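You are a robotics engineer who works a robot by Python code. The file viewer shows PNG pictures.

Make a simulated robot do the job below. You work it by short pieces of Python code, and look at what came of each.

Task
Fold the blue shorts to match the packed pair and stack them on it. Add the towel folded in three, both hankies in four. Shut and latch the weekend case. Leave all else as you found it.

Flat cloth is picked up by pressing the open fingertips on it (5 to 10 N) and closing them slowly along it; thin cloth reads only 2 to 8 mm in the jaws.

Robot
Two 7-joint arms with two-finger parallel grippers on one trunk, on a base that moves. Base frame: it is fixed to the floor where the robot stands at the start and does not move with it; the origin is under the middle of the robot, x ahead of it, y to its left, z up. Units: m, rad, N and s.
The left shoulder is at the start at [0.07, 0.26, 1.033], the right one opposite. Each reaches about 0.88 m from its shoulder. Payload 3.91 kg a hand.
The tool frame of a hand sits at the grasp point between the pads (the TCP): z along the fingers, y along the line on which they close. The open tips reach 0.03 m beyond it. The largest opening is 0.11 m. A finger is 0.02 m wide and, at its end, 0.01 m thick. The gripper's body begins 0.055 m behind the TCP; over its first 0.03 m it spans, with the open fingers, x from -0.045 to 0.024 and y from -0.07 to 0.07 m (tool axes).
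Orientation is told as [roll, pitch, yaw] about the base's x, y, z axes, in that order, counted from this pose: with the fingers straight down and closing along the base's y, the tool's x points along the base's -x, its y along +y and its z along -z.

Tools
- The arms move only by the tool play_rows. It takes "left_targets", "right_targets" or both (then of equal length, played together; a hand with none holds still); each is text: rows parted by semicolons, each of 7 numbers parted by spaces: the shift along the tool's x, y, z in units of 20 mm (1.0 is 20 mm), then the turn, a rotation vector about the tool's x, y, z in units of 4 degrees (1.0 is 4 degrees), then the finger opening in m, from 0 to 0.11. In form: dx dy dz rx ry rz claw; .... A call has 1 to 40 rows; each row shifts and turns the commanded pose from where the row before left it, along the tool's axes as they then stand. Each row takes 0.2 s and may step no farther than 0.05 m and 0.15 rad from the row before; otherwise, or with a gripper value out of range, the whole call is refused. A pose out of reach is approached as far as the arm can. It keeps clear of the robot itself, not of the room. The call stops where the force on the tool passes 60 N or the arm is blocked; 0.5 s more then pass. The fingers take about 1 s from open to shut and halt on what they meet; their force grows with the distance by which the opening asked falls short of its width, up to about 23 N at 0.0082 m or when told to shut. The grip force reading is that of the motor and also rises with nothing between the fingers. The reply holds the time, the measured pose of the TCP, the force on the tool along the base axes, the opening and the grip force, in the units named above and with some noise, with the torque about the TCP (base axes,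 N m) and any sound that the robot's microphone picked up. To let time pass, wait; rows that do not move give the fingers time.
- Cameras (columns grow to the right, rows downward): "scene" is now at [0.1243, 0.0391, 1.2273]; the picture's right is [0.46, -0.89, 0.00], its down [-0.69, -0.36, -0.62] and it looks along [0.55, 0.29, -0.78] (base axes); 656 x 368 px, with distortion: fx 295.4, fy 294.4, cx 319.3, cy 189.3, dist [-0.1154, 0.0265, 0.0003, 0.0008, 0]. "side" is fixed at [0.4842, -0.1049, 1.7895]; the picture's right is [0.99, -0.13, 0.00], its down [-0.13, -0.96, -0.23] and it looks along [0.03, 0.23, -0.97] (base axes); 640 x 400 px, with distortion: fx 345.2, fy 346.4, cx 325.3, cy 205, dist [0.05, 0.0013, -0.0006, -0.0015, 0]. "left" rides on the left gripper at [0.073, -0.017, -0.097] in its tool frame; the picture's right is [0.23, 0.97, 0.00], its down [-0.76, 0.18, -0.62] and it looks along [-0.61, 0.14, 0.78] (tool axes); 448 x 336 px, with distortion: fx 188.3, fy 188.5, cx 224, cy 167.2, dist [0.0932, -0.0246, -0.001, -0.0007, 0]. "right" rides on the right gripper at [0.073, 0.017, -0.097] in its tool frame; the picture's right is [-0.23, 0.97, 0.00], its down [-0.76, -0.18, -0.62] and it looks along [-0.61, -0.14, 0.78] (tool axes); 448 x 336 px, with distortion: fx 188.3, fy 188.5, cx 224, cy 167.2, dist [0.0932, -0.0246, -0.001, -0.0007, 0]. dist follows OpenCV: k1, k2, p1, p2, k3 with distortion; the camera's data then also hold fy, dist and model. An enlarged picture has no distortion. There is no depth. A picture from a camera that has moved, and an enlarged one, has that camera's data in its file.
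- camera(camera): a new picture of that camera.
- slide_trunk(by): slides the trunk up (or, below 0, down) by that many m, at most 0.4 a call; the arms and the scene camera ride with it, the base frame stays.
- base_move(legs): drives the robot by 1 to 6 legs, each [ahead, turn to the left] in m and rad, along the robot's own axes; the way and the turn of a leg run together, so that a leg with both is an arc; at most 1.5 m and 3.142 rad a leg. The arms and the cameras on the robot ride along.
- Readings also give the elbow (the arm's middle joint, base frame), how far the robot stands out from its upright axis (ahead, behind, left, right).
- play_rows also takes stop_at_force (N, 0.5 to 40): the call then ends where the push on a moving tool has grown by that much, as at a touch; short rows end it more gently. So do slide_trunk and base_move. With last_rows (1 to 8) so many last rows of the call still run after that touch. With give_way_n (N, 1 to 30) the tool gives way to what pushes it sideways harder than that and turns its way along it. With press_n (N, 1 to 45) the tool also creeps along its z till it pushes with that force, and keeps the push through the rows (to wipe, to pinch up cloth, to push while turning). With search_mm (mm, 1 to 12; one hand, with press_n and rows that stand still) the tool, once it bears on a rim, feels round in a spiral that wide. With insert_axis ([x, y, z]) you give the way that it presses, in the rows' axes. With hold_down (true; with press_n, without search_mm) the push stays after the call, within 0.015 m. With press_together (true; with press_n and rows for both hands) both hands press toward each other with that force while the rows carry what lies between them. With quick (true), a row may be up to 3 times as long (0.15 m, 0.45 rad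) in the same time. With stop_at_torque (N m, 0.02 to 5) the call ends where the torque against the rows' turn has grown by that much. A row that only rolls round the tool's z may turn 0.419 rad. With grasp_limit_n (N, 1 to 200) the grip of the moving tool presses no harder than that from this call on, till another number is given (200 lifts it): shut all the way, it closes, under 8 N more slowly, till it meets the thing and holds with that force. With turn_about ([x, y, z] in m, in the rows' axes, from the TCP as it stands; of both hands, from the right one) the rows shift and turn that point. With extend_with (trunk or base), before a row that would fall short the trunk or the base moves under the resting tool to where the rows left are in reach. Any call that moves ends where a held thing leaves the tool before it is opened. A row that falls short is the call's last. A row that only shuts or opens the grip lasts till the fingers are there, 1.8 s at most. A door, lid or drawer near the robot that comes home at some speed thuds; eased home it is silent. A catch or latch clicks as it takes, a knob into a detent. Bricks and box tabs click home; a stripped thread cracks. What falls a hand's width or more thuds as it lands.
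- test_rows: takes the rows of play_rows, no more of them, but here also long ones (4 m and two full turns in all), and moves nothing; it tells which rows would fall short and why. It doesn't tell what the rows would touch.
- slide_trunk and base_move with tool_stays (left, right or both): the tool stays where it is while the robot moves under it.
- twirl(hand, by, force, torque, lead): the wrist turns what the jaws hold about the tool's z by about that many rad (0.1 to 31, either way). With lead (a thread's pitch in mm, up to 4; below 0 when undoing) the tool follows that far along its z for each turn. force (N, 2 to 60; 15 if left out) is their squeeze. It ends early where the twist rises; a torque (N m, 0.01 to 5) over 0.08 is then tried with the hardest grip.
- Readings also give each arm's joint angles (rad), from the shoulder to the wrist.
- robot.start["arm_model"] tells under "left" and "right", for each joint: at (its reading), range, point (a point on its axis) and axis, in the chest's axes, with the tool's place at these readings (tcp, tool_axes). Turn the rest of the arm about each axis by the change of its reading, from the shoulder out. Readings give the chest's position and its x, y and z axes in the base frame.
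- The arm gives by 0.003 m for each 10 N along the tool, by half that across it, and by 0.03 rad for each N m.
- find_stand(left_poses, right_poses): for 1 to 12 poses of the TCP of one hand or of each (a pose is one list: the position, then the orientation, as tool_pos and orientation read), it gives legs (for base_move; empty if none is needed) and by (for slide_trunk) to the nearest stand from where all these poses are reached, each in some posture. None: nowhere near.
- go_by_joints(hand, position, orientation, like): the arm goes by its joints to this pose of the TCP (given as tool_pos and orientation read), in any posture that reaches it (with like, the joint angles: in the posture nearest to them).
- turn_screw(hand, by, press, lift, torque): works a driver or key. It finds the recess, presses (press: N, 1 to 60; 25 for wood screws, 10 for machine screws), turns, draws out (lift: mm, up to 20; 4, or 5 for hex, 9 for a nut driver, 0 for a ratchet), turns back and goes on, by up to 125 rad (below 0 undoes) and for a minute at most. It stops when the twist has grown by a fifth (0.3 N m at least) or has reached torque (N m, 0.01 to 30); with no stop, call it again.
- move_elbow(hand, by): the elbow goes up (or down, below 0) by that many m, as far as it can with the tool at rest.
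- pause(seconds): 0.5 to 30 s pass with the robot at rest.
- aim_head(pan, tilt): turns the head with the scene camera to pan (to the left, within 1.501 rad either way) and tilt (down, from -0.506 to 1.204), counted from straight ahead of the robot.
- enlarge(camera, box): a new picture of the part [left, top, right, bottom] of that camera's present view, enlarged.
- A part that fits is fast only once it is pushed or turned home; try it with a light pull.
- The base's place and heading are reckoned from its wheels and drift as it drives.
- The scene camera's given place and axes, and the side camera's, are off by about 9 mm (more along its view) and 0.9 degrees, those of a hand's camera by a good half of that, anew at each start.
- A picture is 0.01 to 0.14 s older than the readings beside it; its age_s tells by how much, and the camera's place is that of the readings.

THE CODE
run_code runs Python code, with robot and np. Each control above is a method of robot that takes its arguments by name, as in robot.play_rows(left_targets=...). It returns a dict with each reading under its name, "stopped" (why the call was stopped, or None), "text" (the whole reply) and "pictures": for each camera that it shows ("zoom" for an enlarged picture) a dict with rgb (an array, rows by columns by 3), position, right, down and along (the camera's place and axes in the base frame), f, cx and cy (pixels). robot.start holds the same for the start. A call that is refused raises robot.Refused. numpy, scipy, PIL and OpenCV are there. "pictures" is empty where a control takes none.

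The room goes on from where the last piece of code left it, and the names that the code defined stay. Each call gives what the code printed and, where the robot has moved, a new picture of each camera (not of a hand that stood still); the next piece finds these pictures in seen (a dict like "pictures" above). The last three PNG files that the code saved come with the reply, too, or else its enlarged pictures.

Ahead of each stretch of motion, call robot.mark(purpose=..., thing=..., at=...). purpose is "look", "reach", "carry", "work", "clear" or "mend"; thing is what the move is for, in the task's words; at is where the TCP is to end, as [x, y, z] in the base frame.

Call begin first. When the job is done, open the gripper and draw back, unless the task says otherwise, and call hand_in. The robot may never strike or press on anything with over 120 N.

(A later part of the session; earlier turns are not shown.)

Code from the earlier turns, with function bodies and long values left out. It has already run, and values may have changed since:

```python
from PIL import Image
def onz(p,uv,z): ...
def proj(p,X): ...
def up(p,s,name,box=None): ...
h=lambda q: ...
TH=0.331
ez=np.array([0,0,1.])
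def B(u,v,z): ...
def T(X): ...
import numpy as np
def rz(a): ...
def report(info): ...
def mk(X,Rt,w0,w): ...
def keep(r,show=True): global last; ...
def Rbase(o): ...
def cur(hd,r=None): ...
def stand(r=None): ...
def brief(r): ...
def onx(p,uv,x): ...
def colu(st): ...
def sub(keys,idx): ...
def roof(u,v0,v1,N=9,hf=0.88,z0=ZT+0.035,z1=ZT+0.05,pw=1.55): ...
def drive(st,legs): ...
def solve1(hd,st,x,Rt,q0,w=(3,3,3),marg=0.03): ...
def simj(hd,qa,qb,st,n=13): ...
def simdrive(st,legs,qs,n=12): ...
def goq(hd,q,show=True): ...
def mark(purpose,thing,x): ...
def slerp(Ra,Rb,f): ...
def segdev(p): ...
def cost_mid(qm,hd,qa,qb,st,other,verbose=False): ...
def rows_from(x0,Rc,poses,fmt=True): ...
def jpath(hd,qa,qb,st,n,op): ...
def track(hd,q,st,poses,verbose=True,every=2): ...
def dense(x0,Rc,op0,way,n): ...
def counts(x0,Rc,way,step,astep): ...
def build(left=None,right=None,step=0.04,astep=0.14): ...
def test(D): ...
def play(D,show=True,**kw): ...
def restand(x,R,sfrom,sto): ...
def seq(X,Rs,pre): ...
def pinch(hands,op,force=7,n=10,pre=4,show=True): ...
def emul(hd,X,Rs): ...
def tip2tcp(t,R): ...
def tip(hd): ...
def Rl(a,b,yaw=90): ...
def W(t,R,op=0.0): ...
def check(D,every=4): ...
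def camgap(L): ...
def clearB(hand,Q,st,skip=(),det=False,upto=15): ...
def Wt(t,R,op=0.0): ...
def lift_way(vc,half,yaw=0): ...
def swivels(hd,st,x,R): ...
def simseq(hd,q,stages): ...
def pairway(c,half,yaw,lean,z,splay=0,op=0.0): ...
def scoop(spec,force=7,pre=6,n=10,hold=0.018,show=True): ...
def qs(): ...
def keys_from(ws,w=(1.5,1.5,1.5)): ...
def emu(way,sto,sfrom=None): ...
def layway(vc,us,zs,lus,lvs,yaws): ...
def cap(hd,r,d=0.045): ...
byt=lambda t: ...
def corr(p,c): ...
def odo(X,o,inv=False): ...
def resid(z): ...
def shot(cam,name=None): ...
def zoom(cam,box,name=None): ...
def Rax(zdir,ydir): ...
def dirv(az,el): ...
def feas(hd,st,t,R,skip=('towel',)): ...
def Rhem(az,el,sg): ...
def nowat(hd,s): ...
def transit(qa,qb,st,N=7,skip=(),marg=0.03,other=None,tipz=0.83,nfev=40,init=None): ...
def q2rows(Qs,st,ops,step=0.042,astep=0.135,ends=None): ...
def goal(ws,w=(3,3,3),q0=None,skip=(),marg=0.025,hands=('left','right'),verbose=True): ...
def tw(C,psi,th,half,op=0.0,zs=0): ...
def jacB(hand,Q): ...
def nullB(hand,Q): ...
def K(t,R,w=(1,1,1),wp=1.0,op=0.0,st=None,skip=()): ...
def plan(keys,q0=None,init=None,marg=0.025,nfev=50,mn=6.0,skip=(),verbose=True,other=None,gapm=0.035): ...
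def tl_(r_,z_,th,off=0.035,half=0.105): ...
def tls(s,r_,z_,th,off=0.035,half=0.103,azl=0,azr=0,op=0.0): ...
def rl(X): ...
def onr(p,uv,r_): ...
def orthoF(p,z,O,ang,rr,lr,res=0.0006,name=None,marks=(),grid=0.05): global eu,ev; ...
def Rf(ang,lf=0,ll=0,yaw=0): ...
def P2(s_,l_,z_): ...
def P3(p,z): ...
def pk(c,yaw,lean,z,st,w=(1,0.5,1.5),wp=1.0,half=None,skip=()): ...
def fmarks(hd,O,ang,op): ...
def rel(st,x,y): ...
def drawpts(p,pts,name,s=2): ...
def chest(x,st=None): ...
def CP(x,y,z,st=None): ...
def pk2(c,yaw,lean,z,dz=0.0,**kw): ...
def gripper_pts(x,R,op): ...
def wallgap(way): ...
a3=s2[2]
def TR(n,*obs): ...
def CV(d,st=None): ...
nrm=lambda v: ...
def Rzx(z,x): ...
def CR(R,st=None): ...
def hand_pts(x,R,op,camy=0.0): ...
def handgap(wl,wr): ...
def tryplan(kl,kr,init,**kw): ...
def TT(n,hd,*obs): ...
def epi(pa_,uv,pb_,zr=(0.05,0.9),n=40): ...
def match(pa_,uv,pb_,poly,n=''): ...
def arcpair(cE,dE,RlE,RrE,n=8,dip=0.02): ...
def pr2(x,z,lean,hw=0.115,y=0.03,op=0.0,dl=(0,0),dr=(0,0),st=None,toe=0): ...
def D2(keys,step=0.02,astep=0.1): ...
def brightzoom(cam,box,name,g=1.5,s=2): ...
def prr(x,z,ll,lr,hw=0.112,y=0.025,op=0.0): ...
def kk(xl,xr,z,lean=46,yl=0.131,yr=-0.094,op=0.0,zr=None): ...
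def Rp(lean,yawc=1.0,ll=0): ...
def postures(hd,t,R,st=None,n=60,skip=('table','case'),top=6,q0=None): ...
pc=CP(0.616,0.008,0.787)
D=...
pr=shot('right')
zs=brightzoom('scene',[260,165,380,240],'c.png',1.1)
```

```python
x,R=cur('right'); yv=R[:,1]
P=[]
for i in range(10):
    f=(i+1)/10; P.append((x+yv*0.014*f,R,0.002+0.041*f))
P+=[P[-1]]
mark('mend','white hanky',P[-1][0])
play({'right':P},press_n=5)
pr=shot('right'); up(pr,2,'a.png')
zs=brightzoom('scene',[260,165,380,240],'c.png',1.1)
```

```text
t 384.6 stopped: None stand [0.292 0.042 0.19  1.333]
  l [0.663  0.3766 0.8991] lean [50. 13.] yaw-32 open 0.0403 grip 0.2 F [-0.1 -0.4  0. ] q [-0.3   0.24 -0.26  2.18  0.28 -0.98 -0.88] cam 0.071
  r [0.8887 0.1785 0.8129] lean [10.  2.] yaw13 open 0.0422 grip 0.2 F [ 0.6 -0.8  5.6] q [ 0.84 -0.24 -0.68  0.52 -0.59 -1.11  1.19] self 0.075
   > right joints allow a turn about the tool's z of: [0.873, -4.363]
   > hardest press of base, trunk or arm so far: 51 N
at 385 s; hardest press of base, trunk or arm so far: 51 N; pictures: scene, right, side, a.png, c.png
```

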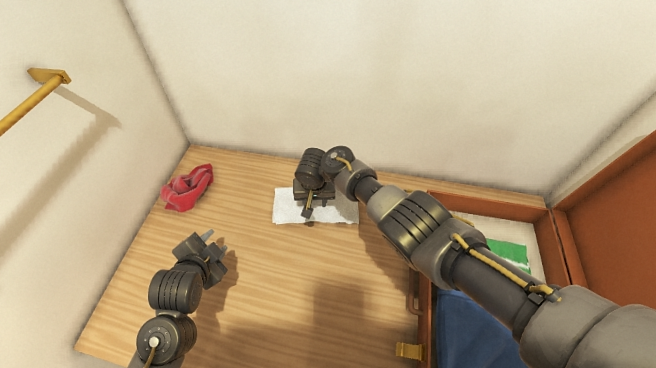

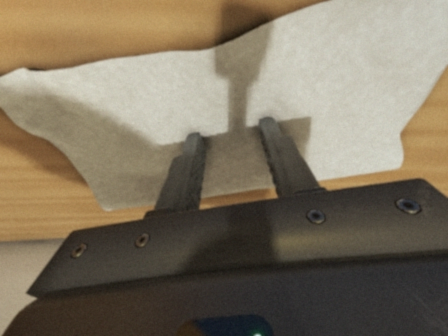

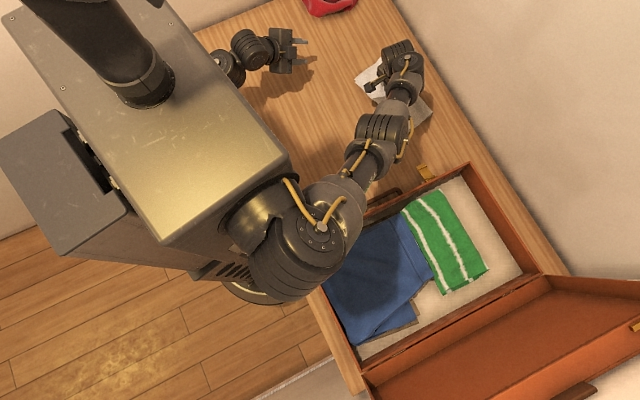

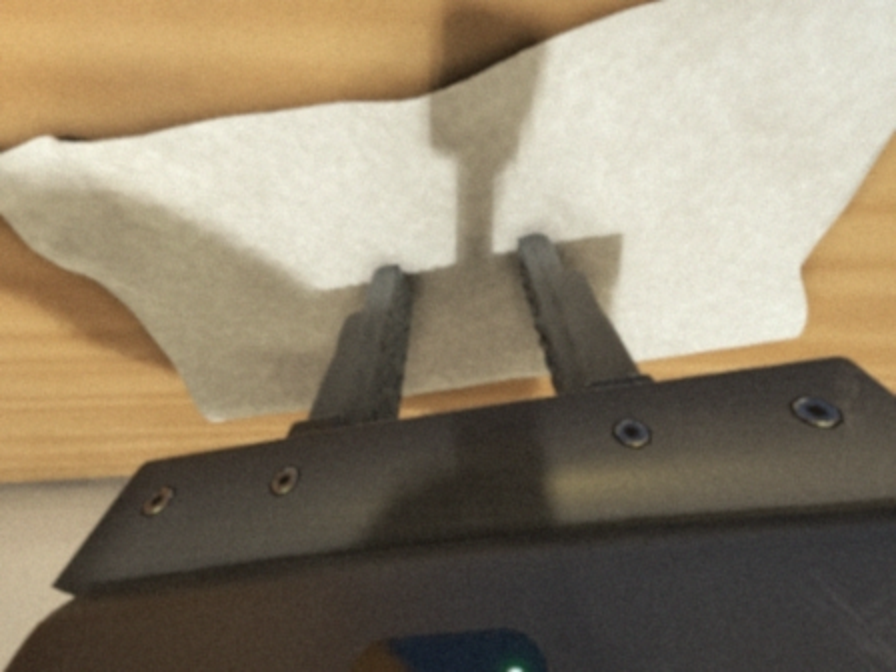

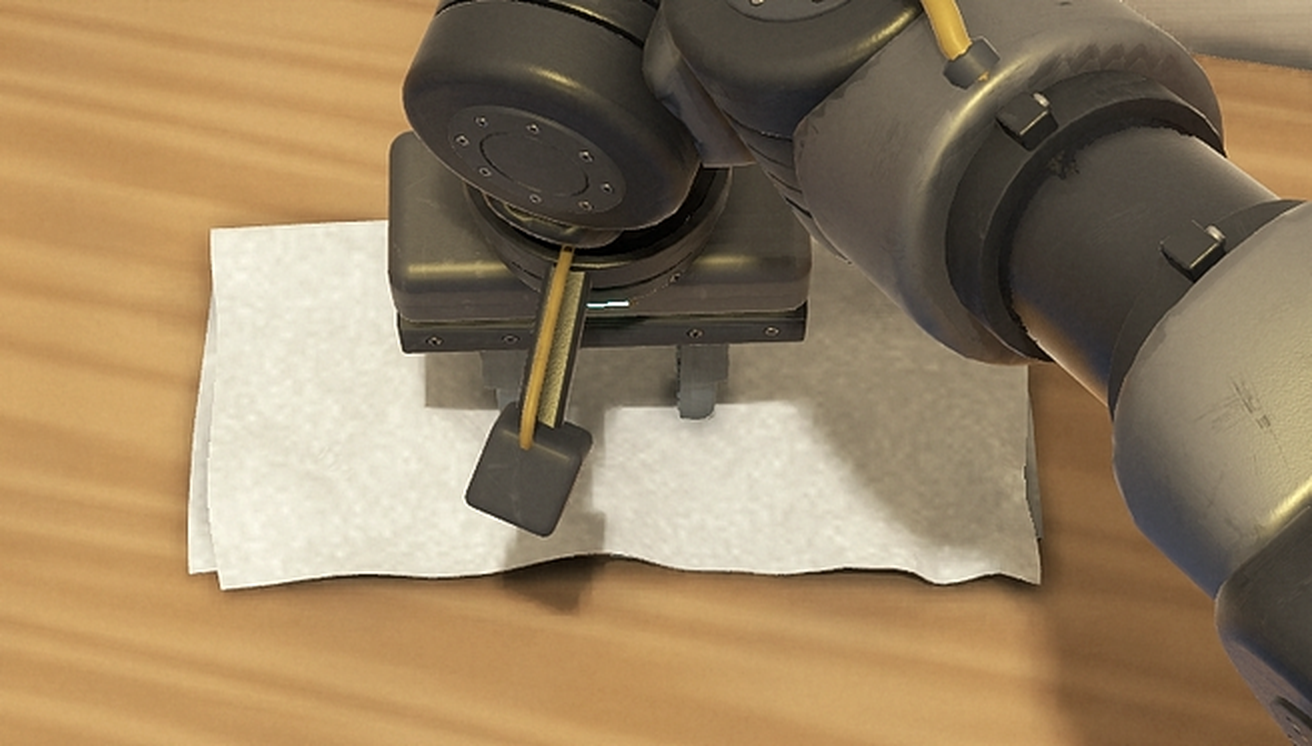

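```python
for n,u in [('topL',(221,590)),('topR',(1040,584)),('lowL',(188,573)),('lowR',(1042,538)),('foldL',(211,229)),('R 400',(1028,400)),('R 370',(1028,370)),('R 470',(1025,470))]: print(n,chest(T(onz(zs,h(u),0.785))).round(3))
for u in [(215,420),(170,355),(100,280),(30,245)]: print(u,chest(T(onz(pr,h(u),0.785))).round(3))
t0=tip('right'); R0=cur('right')[1]
e=CP(0.617,-0.099,0.80); Re=Rp(1,1.0)
D=build(right=[W(t0+ez*0.018,R0,0.042),W(t0*0.4+e*0.6+ez*0.018,slerp(R0,Re,[0.6])[0],0.038),W(e+ez*0.004,Re,0.036)],step=0.018)
if check(D,4):
    mark('reach','white hanky',D['right'][-1][0]); play(D)
    pr=shot('right'); up(pr,2,'a.png')
```

```text
topL [0.547 0.132 0.785]
topR [ 0.548 -0.106  0.785]
lowL [0.552 0.142 0.785]
lowR [ 0.563 -0.108  0.785]
foldL [0.677 0.147 0.785]
R 400 [ 0.611 -0.107  0.785]
R 370 [ 0.622 -0.108  0.785]
R 470 [ 0.587 -0.105  0.785]
(215, 420) [ 0.686 -0.129  0.785]
(170, 355) [ 0.631 -0.111  0.785]
(100, 280) [ 0.589 -0.104  0.785]
(30, 245) [ 0.572 -0.112  0.785]
10 every row is in reach
r 0 [0.889 0.178 0.822] e0.000 [ 0.91 -0.29 -0.56  0.37 -0.56 -1.15  1.19] elb [ 0.68 -0.02  1.13] self 0.081 cam 0.096
r 4 [0.897 0.135 0.837] e0.000 [ 0.95 -0.21 -0.51  0.37 -0.84 -1.18  1.39] elb [ 0.7  -0.05  1.14] self 0.093 cam 0.102
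r 8 [0.909 0.074 0.836] e0.000 [ 0.9  -0.08 -0.51  0.54 -1.08 -1.18  1.44] elb [ 0.71 -0.1   1.12] self 0.102 cam 0.103
r 9 [0.912 0.058 0.833] e0.000 [ 0.89 -0.04 -0.51  0.56 -1.11 -1.17  1.43] elb [ 0.71 -0.11  1.12] wallB 0.099 cam 0.102
gap 0.190
t 387.1 stopped: None stand [0.293 0.042 0.19  1.334]
  l [0.6635 0.3767 0.8987] lean [58.  5.] yaw-20 open 0.0403 grip 0.1 F [-0.5 -0.2 -0.4] q [-0.3   0.24 -0.26  2.18  0.28 -0.98 -0.88] cam 0.086
  r [0.8929 0.0557 0.8285] lean [11.  7.] yaw26 open 0.0368 grip 0.1 F [0.  0.4 0.1] q [ 0.69 -0.06 -0.25  0.86 -1.04 -1.42  1.22] cam 0.078
   > right joints allow a turn about the tool's z of: [3.316, -5.76]
   > hardest press of base, trunk or arm so far: 51 N
at 387 s; hardest press of base, trunk or arm so far: 51 N; pictures: scene, right, side, a.png
```

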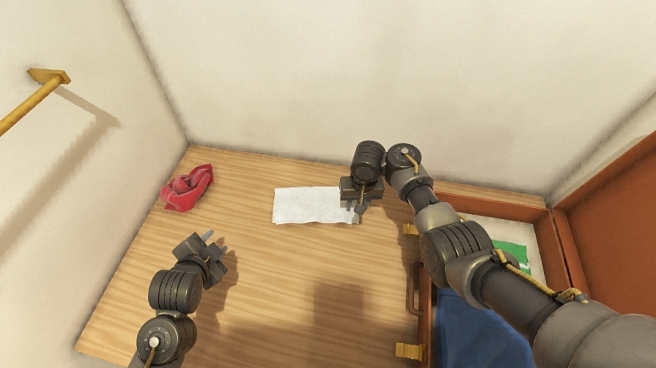

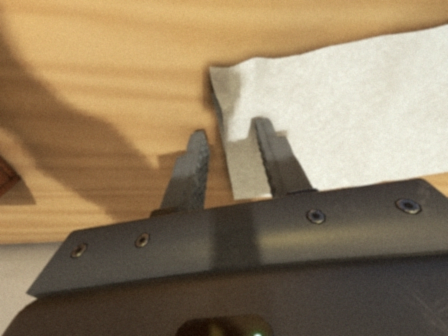

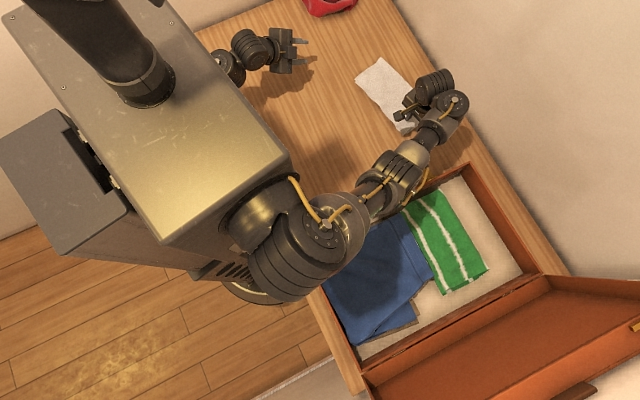

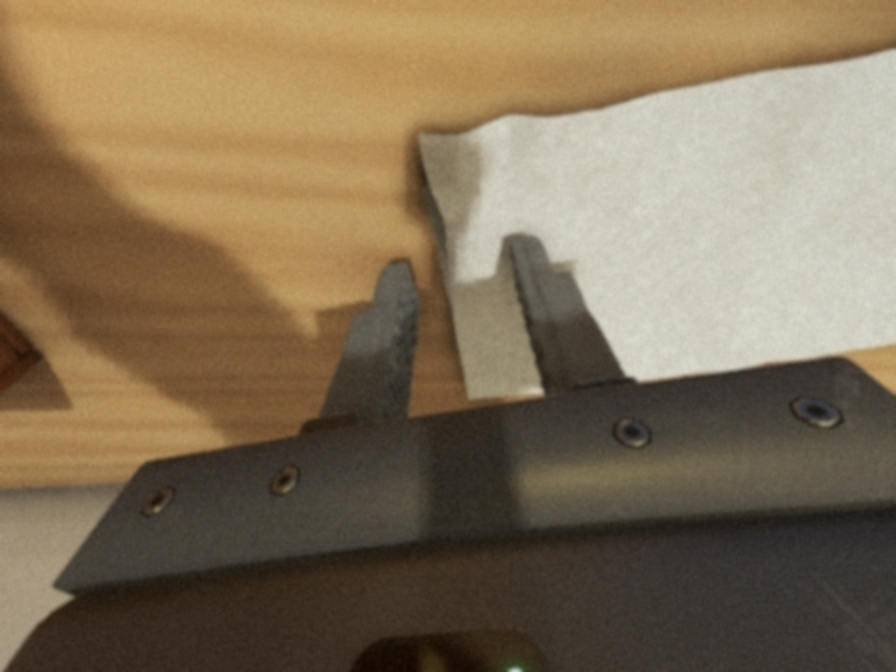

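```python
import types
used=set()
for n,f in list(globals().items()):
    if isinstance(f,types.FunctionType):
        def names(c):
            s=set(c.co_names)
            for k in c.co_consts:
                if isinstance(k,types.CodeType): s|=names(k)
            return s
        used|={g for g in names(f.__code__) if g in globals() and not isinstance(globals()[g],(types.FunctionType,types.ModuleType,type))}
print(sorted(used))
R0=np.diag([-1.,1,-1])
brief(last); print(chest(tip('right')),chest(tip('left')))
```

```text
['AM', 'CC', 'CH', 'CMD', 'EA', 'ENV', 'HI', 'LO', 'LOG', 'O_', 'PICS', 'R0', 'RAD', 'RgL', 'RgR', 'Rl0', 'Rr0', 'SELF', 'ST', 'TH', 'WALLS', '_idx', 'a3', 'c_', 'capobs', 'd2r', 'eu', 'ev', 'ez', 'f2', 'f_', 'hf', 'hfT', 'l2', 'l_', 'last', 'legB', 'psi', 'r_', 'rng', 'robot', 'stA', 'stB', 'tl', 'tr', 'x']
t 387.1 stopped: None stand [0.293 0.042 0.19  1.334]
  l [0.6635 0.3767 0.8987] lean [50. 13.] yaw-32 open 0.0403 grip 0.1 F [-0.5 -0.2 -0.4] q [-0.3   0.24 -0.26  2.18  0.28 -0.98 -0.88] cam 0.071
  r [0.8929 0.0557 0.8285] lean [2. 2.] yaw14 open 0.0368 grip 0.1 F [0.  0.4 0.1] q [ 0.69 -0.06 -0.25  0.86 -1.04 -1.42  1.22] cam 0.074
   > right joints allow a turn about the tool's z of: [3.316, -5.76]
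   > hardest press of base, trunk or arm so far: 51 N
[ 0.5928 -0.0984  0.7985] [0.4498 0.2592 0.8795]
at 387 s; hardest press of base, trunk or arm so far: 51 N; pictures: none, as the robot has not moved
```

```python
zr=brightzoom('right',[170,55,290,205],'a.png',1.5)
for u in [(419,134),(425,180),(440,240),(448,290),(458,345),(468,398)]: print(u,chest(T(onz(pr,h(u),0.784))).round(3))
```

```text
(419, 134) [ 0.545 -0.104  0.784]
(425, 180) [ 0.559 -0.106  0.784]
(440, 240) [ 0.583 -0.105  0.784]
(448, 290) [ 0.607 -0.106  0.784]
(458, 345) [ 0.641 -0.107  0.784]
(468, 398) [ 0.683 -0.108  0.784]
at 387 s; hardest press of base, trunk or arm so far: 51 N; pictures: a.png
```

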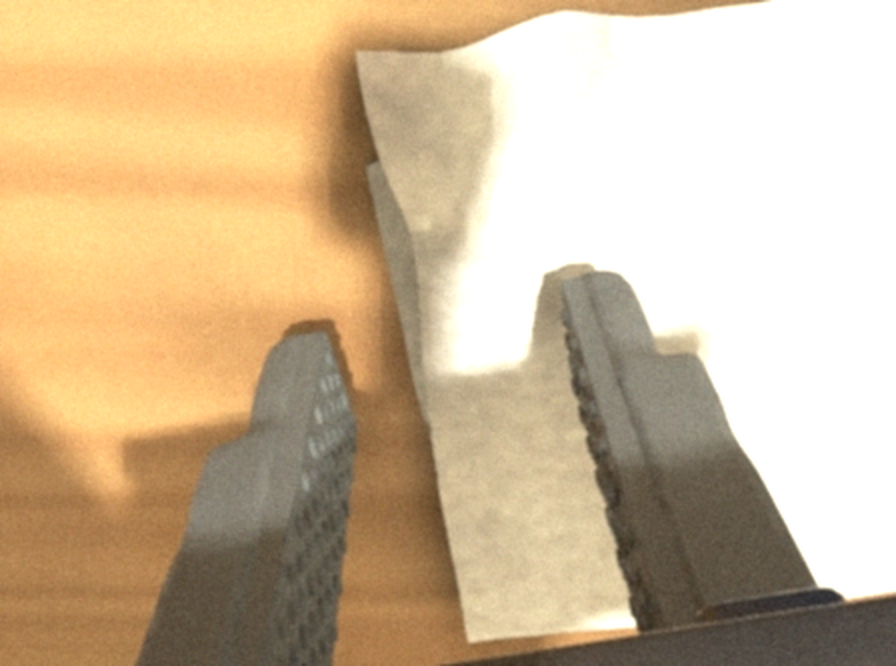

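```python
Re=Rp(0,0.5); pe=CP(0.611,-0.093,0.787)
D=build(right=[W(pe+[0,0,0.007],Re,0.038)],step=0.012)
if check(D,10):
    mark('reach','white hanky',tip2tcp(pe,Re)); play(D,show=False)
    D=build(right=[W(pe-[0,0,0.010],Re,0.038)],step=0.004)
    play(D,stop_at_force=3,show=False); print(chest(tip('right')),last['right_opening'])
    mark('work','white hanky',cur('right')[0])
    scoop({'right':(0.038,cur('right')[1][:,1])},force=7,pre=4,n=10,hold=0.014)
    zr=brightzoom('right',[160,45,300,205],'a.png',1.3)
    zs=brightzoom('scene',[260,165,390,240],'c.png',1.1)
```

```text
2 every row is in reach
r 0 [0.902 0.061 0.826] e0.000 [ 0.74 -0.07 -0.29  0.76 -0.96 -1.39  1.19] elb [ 0.68 -0.11  1.08] cam 0.075 self 0.085
r 1 [0.911 0.066 0.824] e0.000 [ 0.8  -0.09 -0.32  0.63 -0.87 -1.35  1.14] elb [ 0.69 -0.1   1.09] cam 0.075 self 0.090
gap 0.286
[ 0.6113 -0.0929  0.7819] 0.0368
t 393.5 stopped: None stand [0.292 0.042 0.19  1.334]
  l [0.6626 0.3767 0.8992] lean [50. 13.] yaw-32 open 0.0403 grip 0.0 F [-0.4 -0.4 -0.4] q [-0.3   0.24 -0.26  2.18  0.28 -0.98 -0.88] cam 0.071
  r [0.9085 0.0784 0.8115] lean [0. 0.] yaw11 open 0.0069 grip 20.3 F [0.1 0.1 7.6] q [ 0.82 -0.12 -0.37  0.55 -0.76 -1.28  1.07] cam 0.075
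   > right joints allow a turn about the tool's z of: [2.618, -4.363]
   > hardest press of base, trunk or arm so far: 51 N
at 394 s; hardest press of base, trunk or arm so far: 51 N; pictures: scene, right, side, a.png, c.png
```

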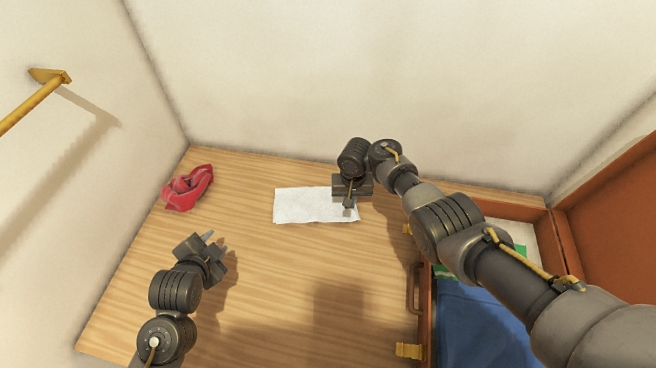

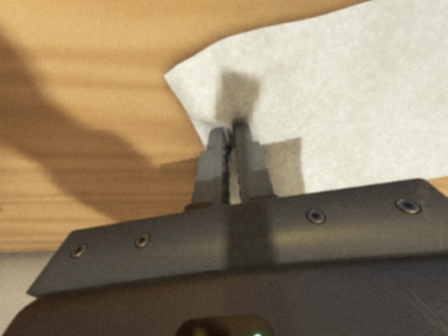

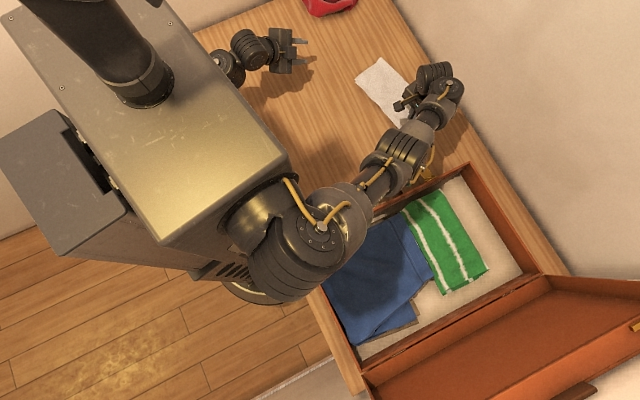

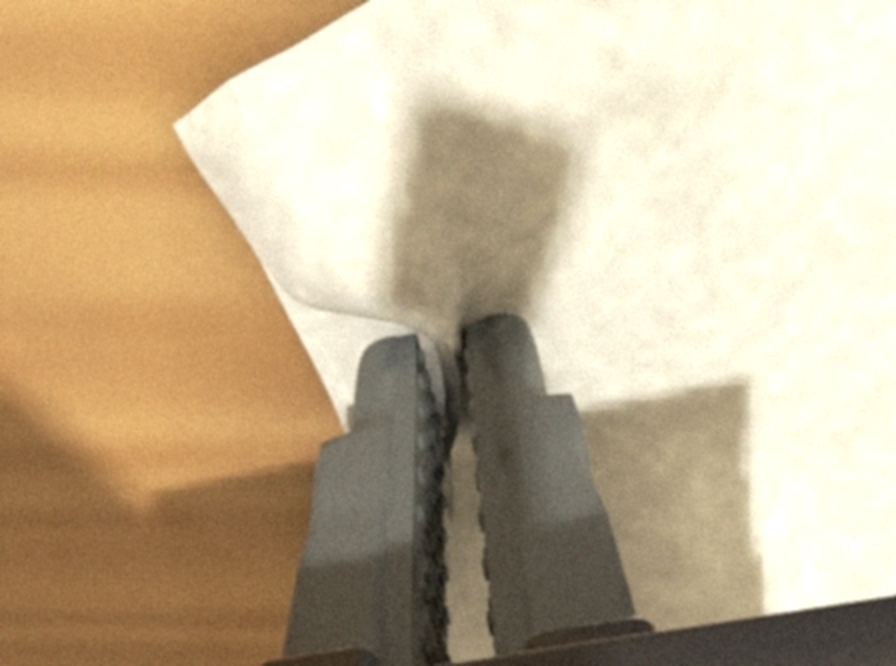

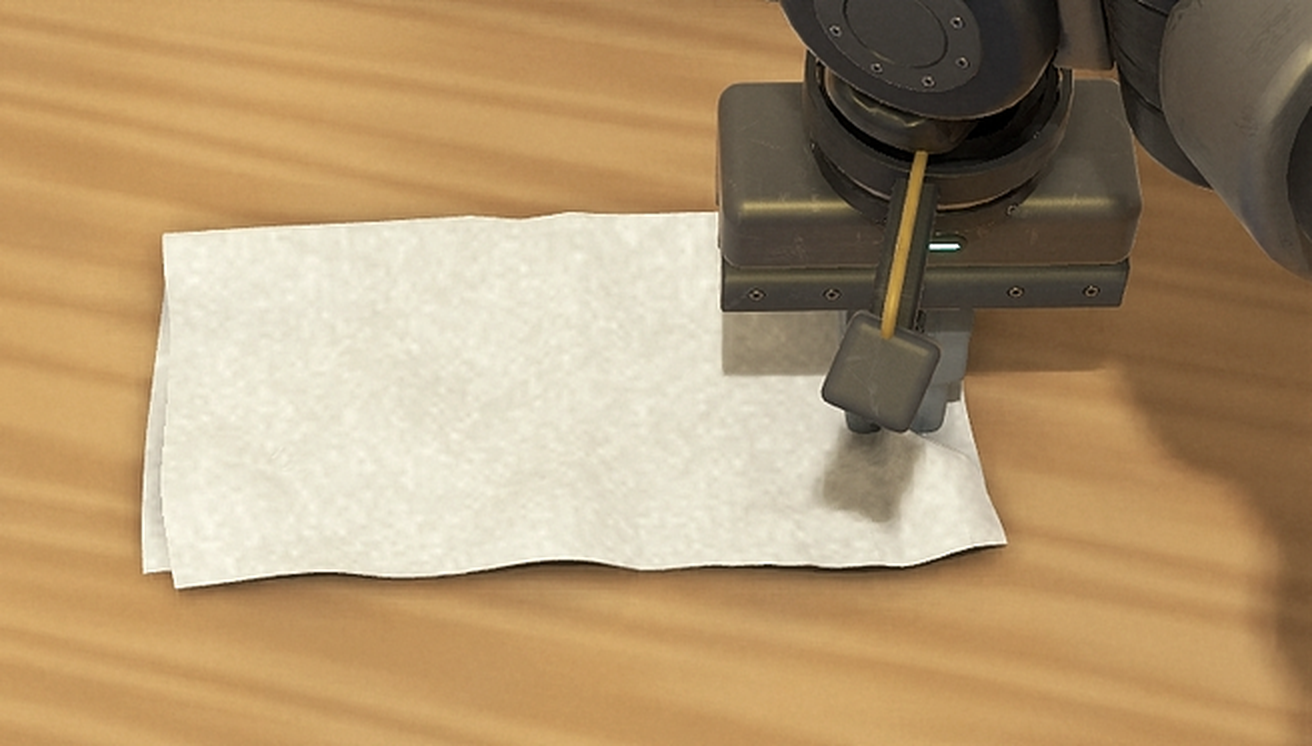

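```python
for u in [(175,124),(280,290),(345,432)]: print(u,chest(T(onz(zr,h(u),0.784))).round(3))
x,R=cur('right'); t0=tip('right'); print(chest(t0))
D=build(right=[W(t0+ez*0.032+R[:,1]*0.006,R,0.0)],step=0.008)
mark('carry','white hanky',D['right'][-1][0]); play(D)
zr=brightzoom('right',[130,20,320,205],'a.png',1.3)
zs=brightzoom('scene',[260,165,390,240],'c.png',1.1)
zd=brightzoom('side',[345,50,455,145],'b.png',1.1)
```

```text
(175, 124) [ 0.56  -0.111  0.784]
(280, 290) [ 0.588 -0.104  0.784]
(345, 432) [ 0.617 -0.102  0.784]
[ 0.6126 -0.0802  0.7815]
t 394.9 stopped: None stand [0.293 0.042 0.19  1.334]
  l [0.6633 0.3769 0.8988] lean [50. 13.] yaw-32 open 0.0403 grip 0.0 F [-0.5 -0.6 -0.4] q [-0.3   0.24 -0.26  2.18  0.28 -0.98 -0.88] cam 0.071
  r [0.9069 0.0833 0.8393] lean [-0. -0.] yaw11 open 0.0024 grip 9.8 F [-0.1  0.3 -0.4] q [ 0.81 -0.13 -0.29  0.66 -0.88 -1.41  1.16] cam 0.073
   > right joints allow a turn about the tool's z of: [3.142, -4.712]
   > hardest press of base, trunk or arm so far: 51 N
at 395 s; hardest press of base, trunk or arm so far: 51 N; pictures: scene, right, side, a.png, c.png, b.png
```

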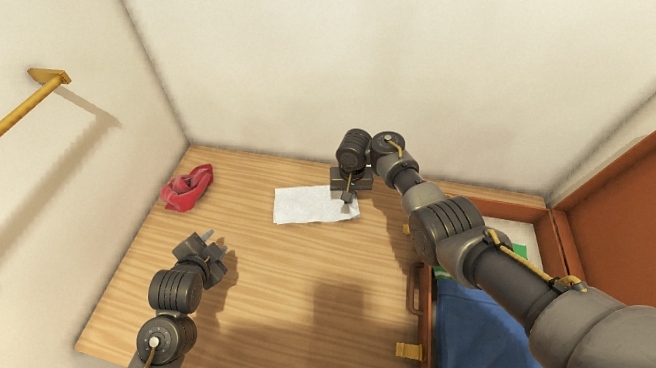

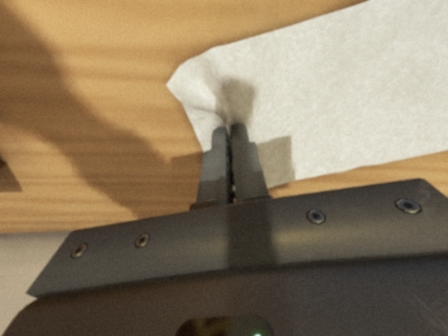

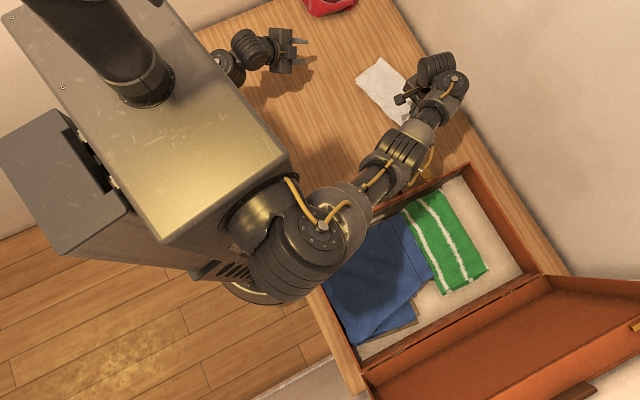

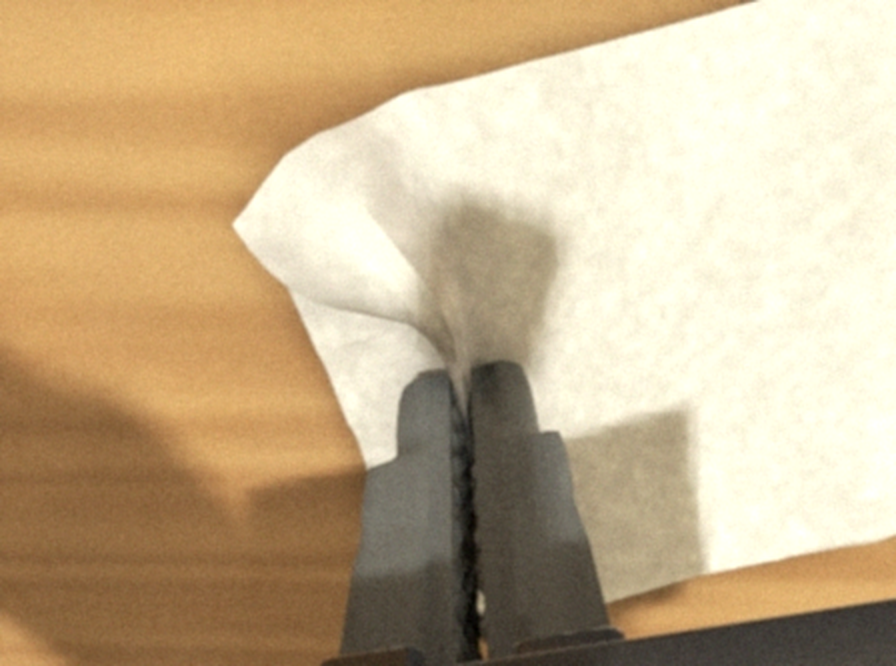

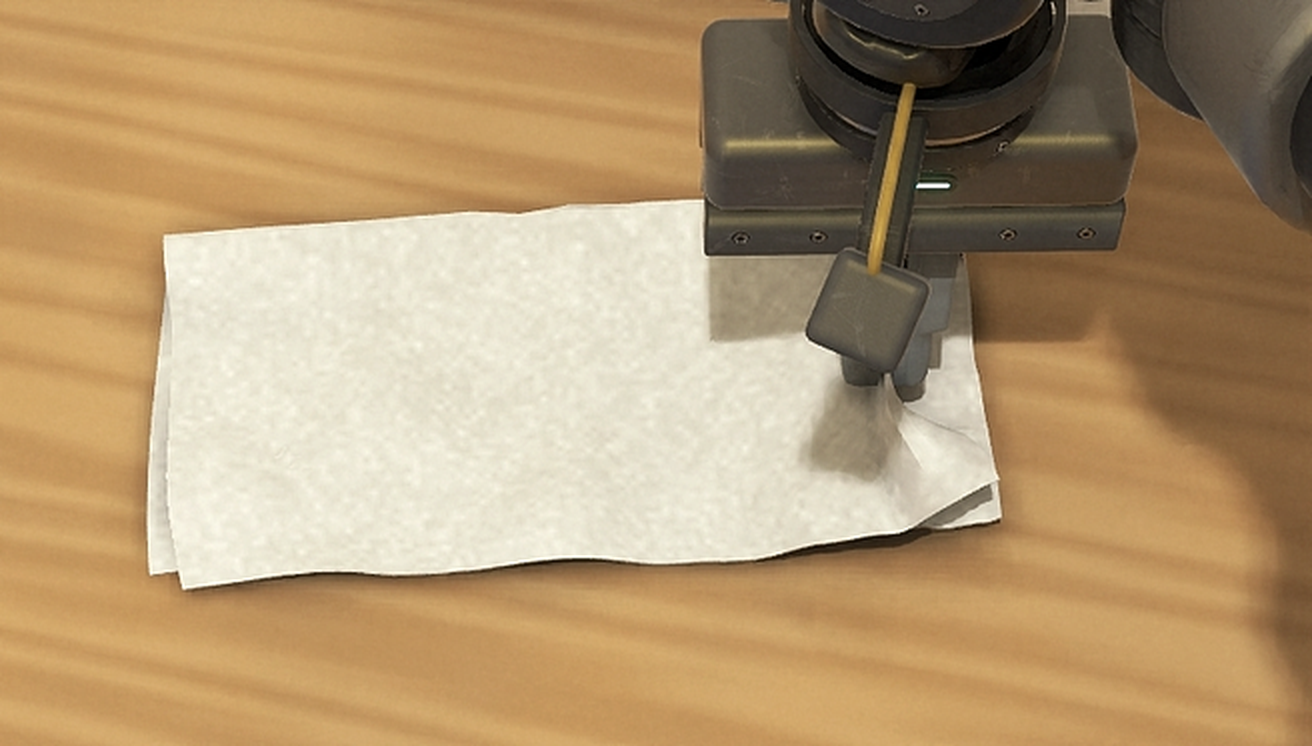

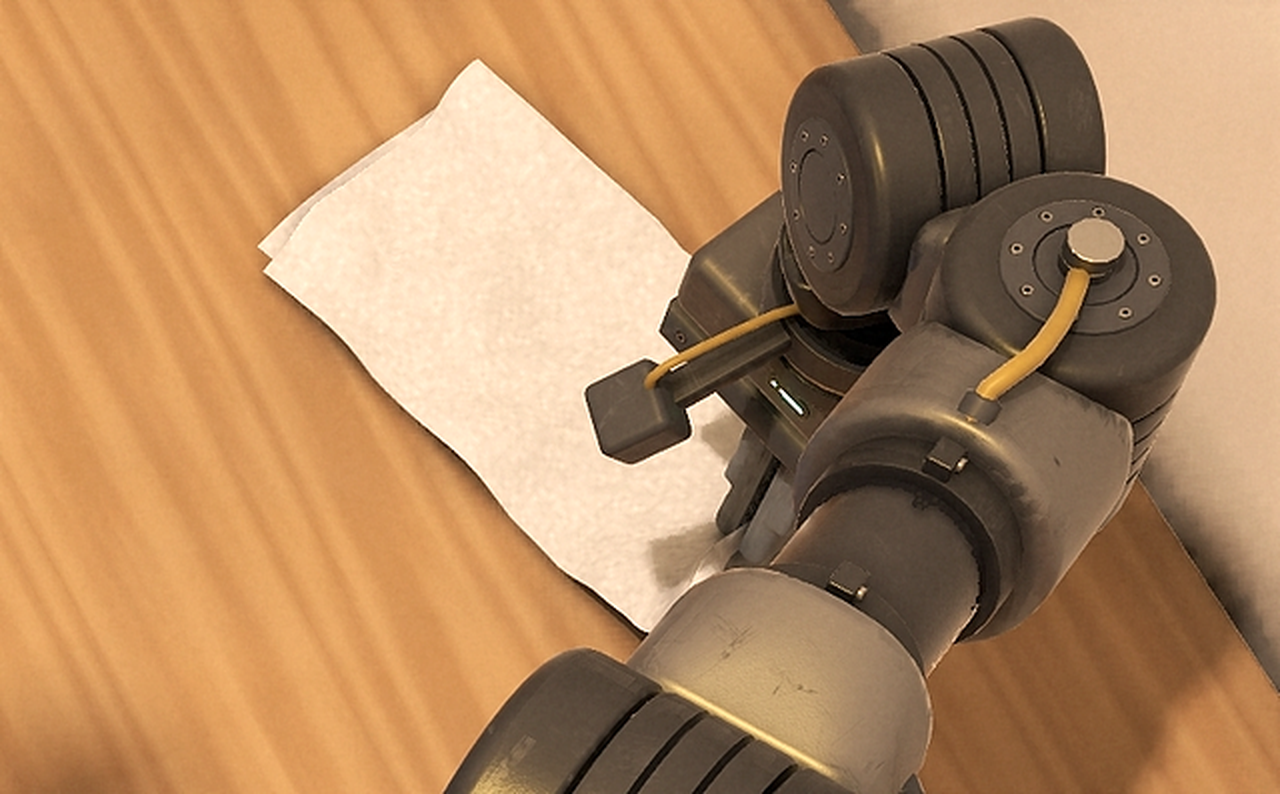

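```python
x,R=cur('right')
D=build(right=[W(CP(0.612,-0.067,0.786),R,0.0)],step=0.009)
D['right']+=[(D['right'][-1][0],R,0.012)]
mark('mend','white hanky',D['right'][-1][0]); play(D,show=False)
D=build(right=[W(CP(0.612,-0.067,0.802),R,0.02),W(CP(0.612,-0.067,0.803),R,0.046)],step=0.009)
play(D)
zr=brightzoom('right',[140,30,320,205],'a.png',1.2)
zs=brightzoom('scene',[260,165,390,240],'c.png',1.1)
```

```text
t 396.9 stopped: None stand [0.293 0.042 0.19  1.334]
  l [0.6634 0.3769 0.8987] lean [50. 13.] yaw-32 open 0.0403 grip 0.0 F [-0.4 -0.6 -0.5] q [-0.3   0.24 -0.26  2.18  0.28 -0.98 -0.88] cam 0.071
  r [0.9062 0.0917 0.8328] lean [-0. -0.] yaw11 open 0.0464 grip 0.0 F [-0.2  0.7 -0.4] q [ 0.82 -0.14 -0.33  0.61 -0.82 -1.37  1.13] cam 0.073
   > right joints allow a turn about the tool's z of: [2.793, -4.538]
   > hardest press of base, trunk or arm so far: 51 N
at 397 s; hardest press of base, trunk or arm so far: 51 N; pictures: scene, right, side, a.png, c.png
```

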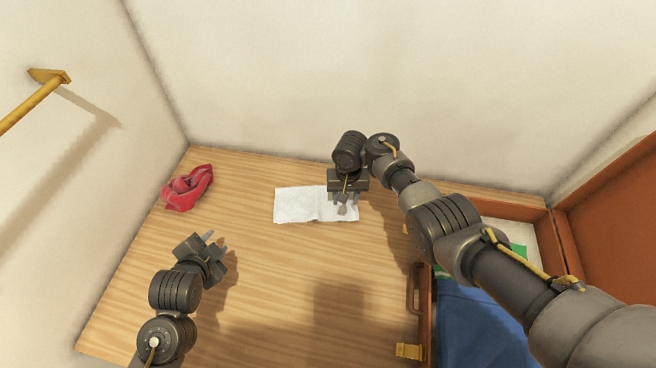

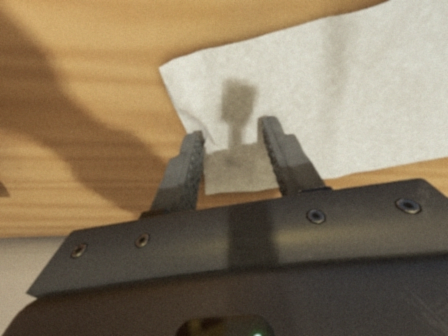

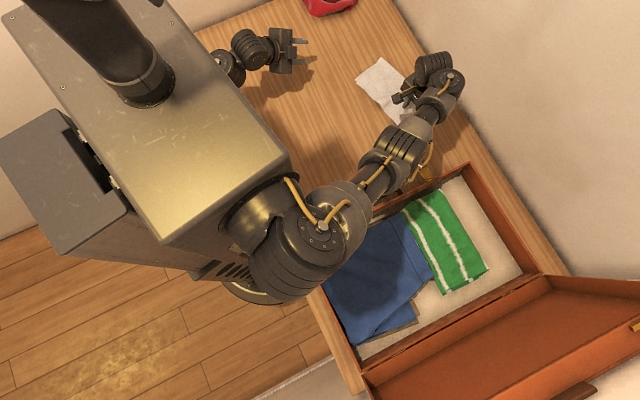

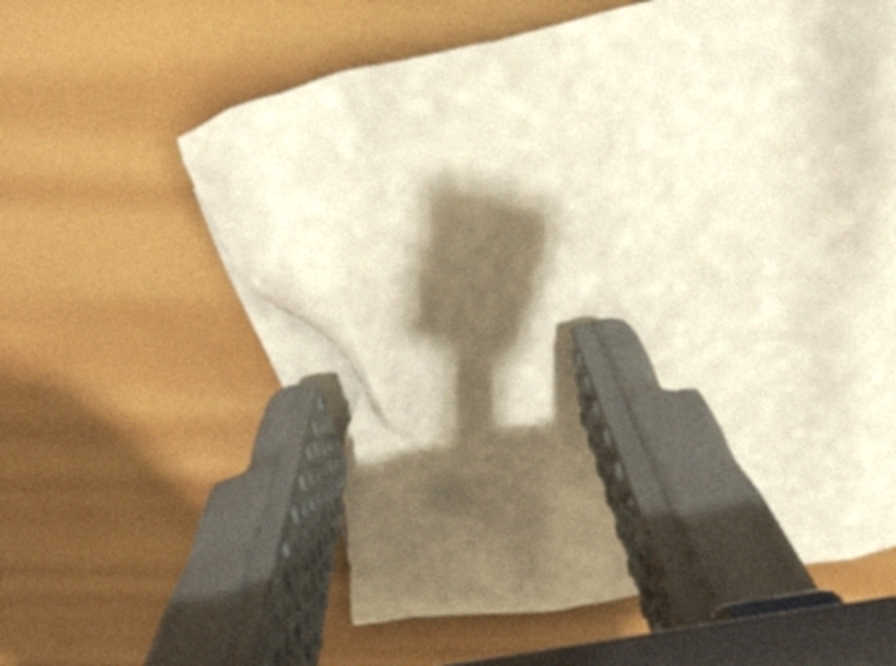

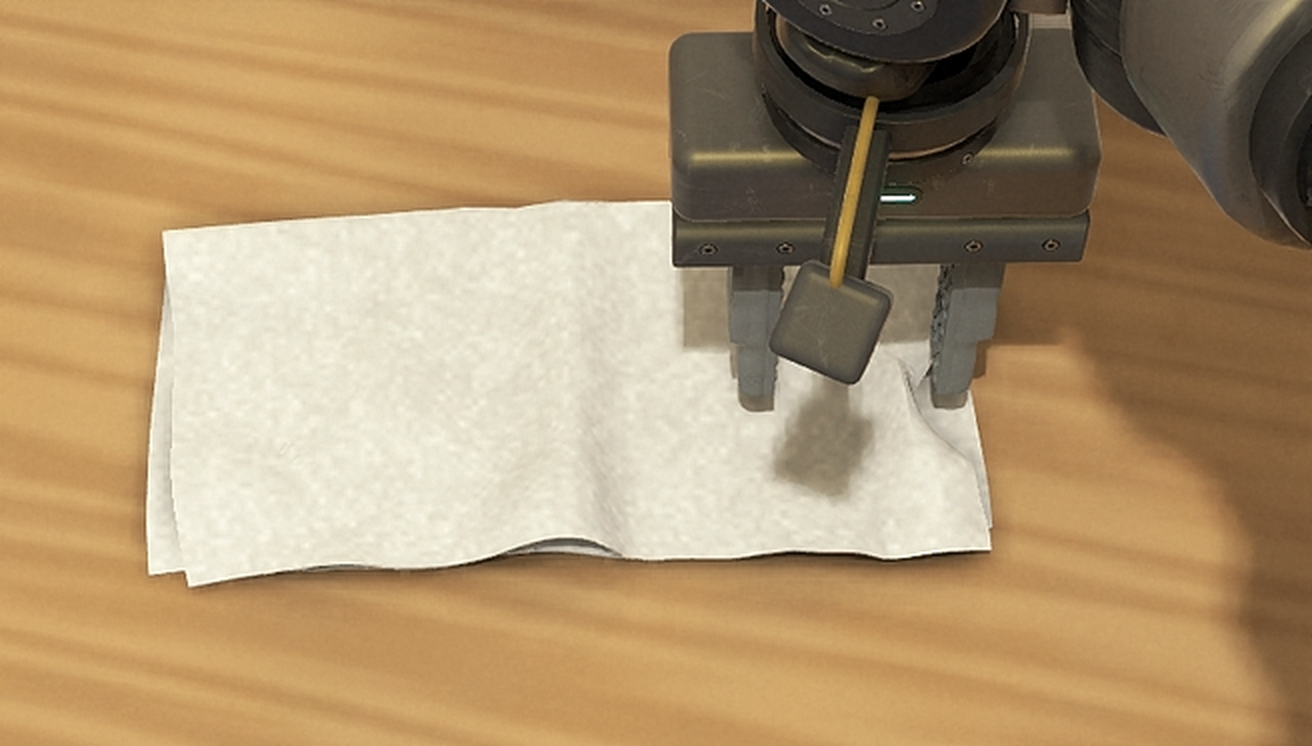

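```python
def enh(p,name,lo=None,hi=None,s=2,pts=None):
    g=p['rgb'].astype(float); g=ndi.gaussian_filter(g,(0.7,0.7,0)) if 'ndi' in globals() else g
    lo=np.percentile(g,25) if lo is None else lo; hi=np.percentile(g,99.5) if hi is None else hi
    im=Image.fromarray(np.clip((g-lo)/(hi-lo)*255,0,255).astype(np.uint8)); im=im.resize((im.width*s,im.height*s),Image.LANCZOS)
    if pts:
        from PIL import ImageDraw
        d=ImageDraw.Draw(im)
        for t,X in pts:
            u=np.array(proj(p,B(*X))).ravel()*s; d.ellipse([u[0]-2,u[1]-2,u[0]+2,u[1]+2],fill=(255,0,0)); d.text((u[0]+3,u[1]-10),t,fill=(0,0,255))
    im.save(name)
import scipy.ndimage as ndi
grid=[('%d,%d'%(xx*1000,yy*1000),CP(xx,yy,0.783)) for xx in (0.58,0.60,0.62,0.64) for yy in (-0.10,-0.09,-0.08)]
z1=zoom('scene',[335,190,375,220]); enh(z1,'a.png',60,240,pts=grid)
z2=zoom('right',[170,95,245,180]); enh(z2,'b.png',50,220,pts=grid)
```

```text
at 397 s; hardest press of base, trunk or arm so far: 51 N; pictures: a.png, b.png
```

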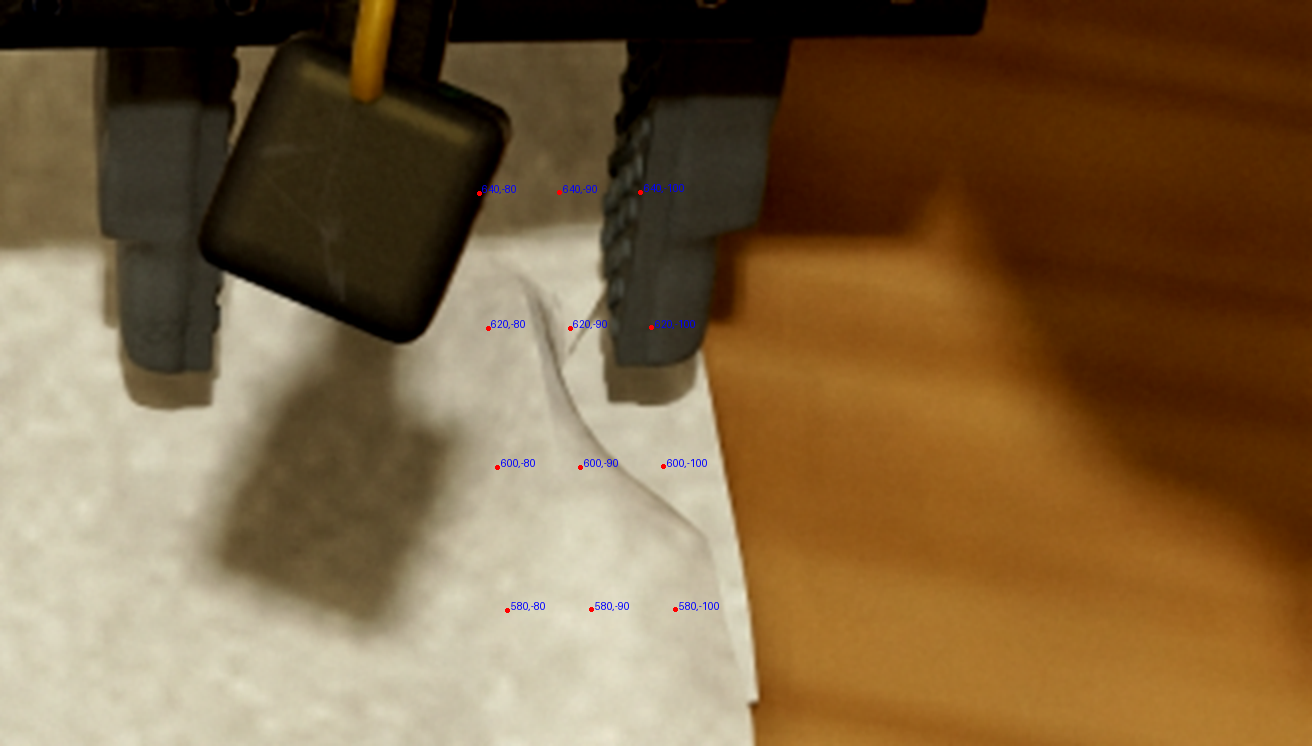

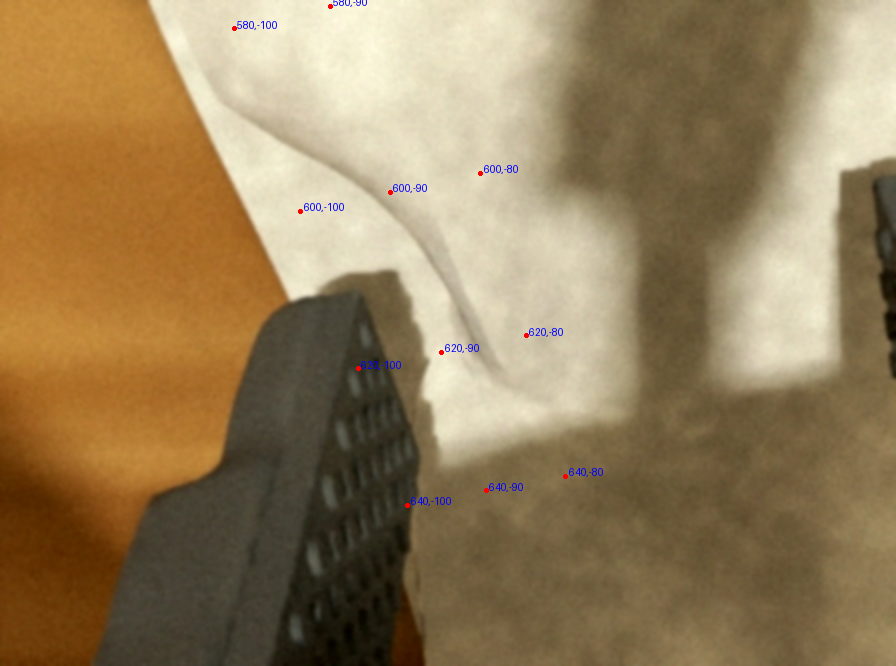

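```python
Re=Rp(0,0.5,0.8); pe=CP(0.609,-0.072,0.787)
D=build(right=[W(pe+[0,0,0.005],Re,0.046)],step=0.012)
mark('reach','white hanky',tip2tcp(pe,Re)); play(D,show=False)
r0=robot.play_rows(right_targets='0 0 0 0 0 0 0.046; 0 0 0 0 0 0 0.046'); keep(r0,False)
m0=rz(-TH-a3)@np.array(r0['right_moment']); F0=np.array(r0['right_contact_force'])
r1=robot.play_rows(right_targets='; '.join(['0 0 0 0 0 0 0.046']*9),press_n=8); keep(r1)
m1=rz(-TH-a3)@np.array(r1['right_moment']); print(m0.round(3),m1.round(3),F0,r1['right_contact_force'],chest(tip('right')))
z2=zoom('right',[170,95,290,190]); enh(z2,'b.png',40,220)
```

```text
t 400.1 stopped: None stand [0.292 0.042 0.19  1.334]
  l [0.6625 0.3767 0.899 ] lean [50. 13.] yaw-32 open 0.0403 grip 0.0 F [-0.5 -0.5 -0.4] q [-0.3   0.24 -0.26  2.18  0.28 -0.98 -0.88] cam 0.071
  r [0.9058 0.086  0.8116] lean [0. 1.] yaw11 open 0.0464 grip 0.1 F [-2.  -0.3  7.7] q [ 0.82 -0.13 -0.37  0.56 -0.75 -1.28  1.07] cam 0.075
   > right joints allow a turn about the tool's z of: [2.443, -4.363]
   > hardest press of base, trunk or arm so far: 51 N
[-0.044  0.083  0.02 ] [-0.275  0.123 -0.02 ] [ 0.3  0.7 -0.2] [-1.8, -0.9, 7.7] [ 0.6116 -0.0721  0.7816]
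at 400 s; hardest press of base, trunk or arm so far: 51 N; pictures: scene, right, side, b.png
```

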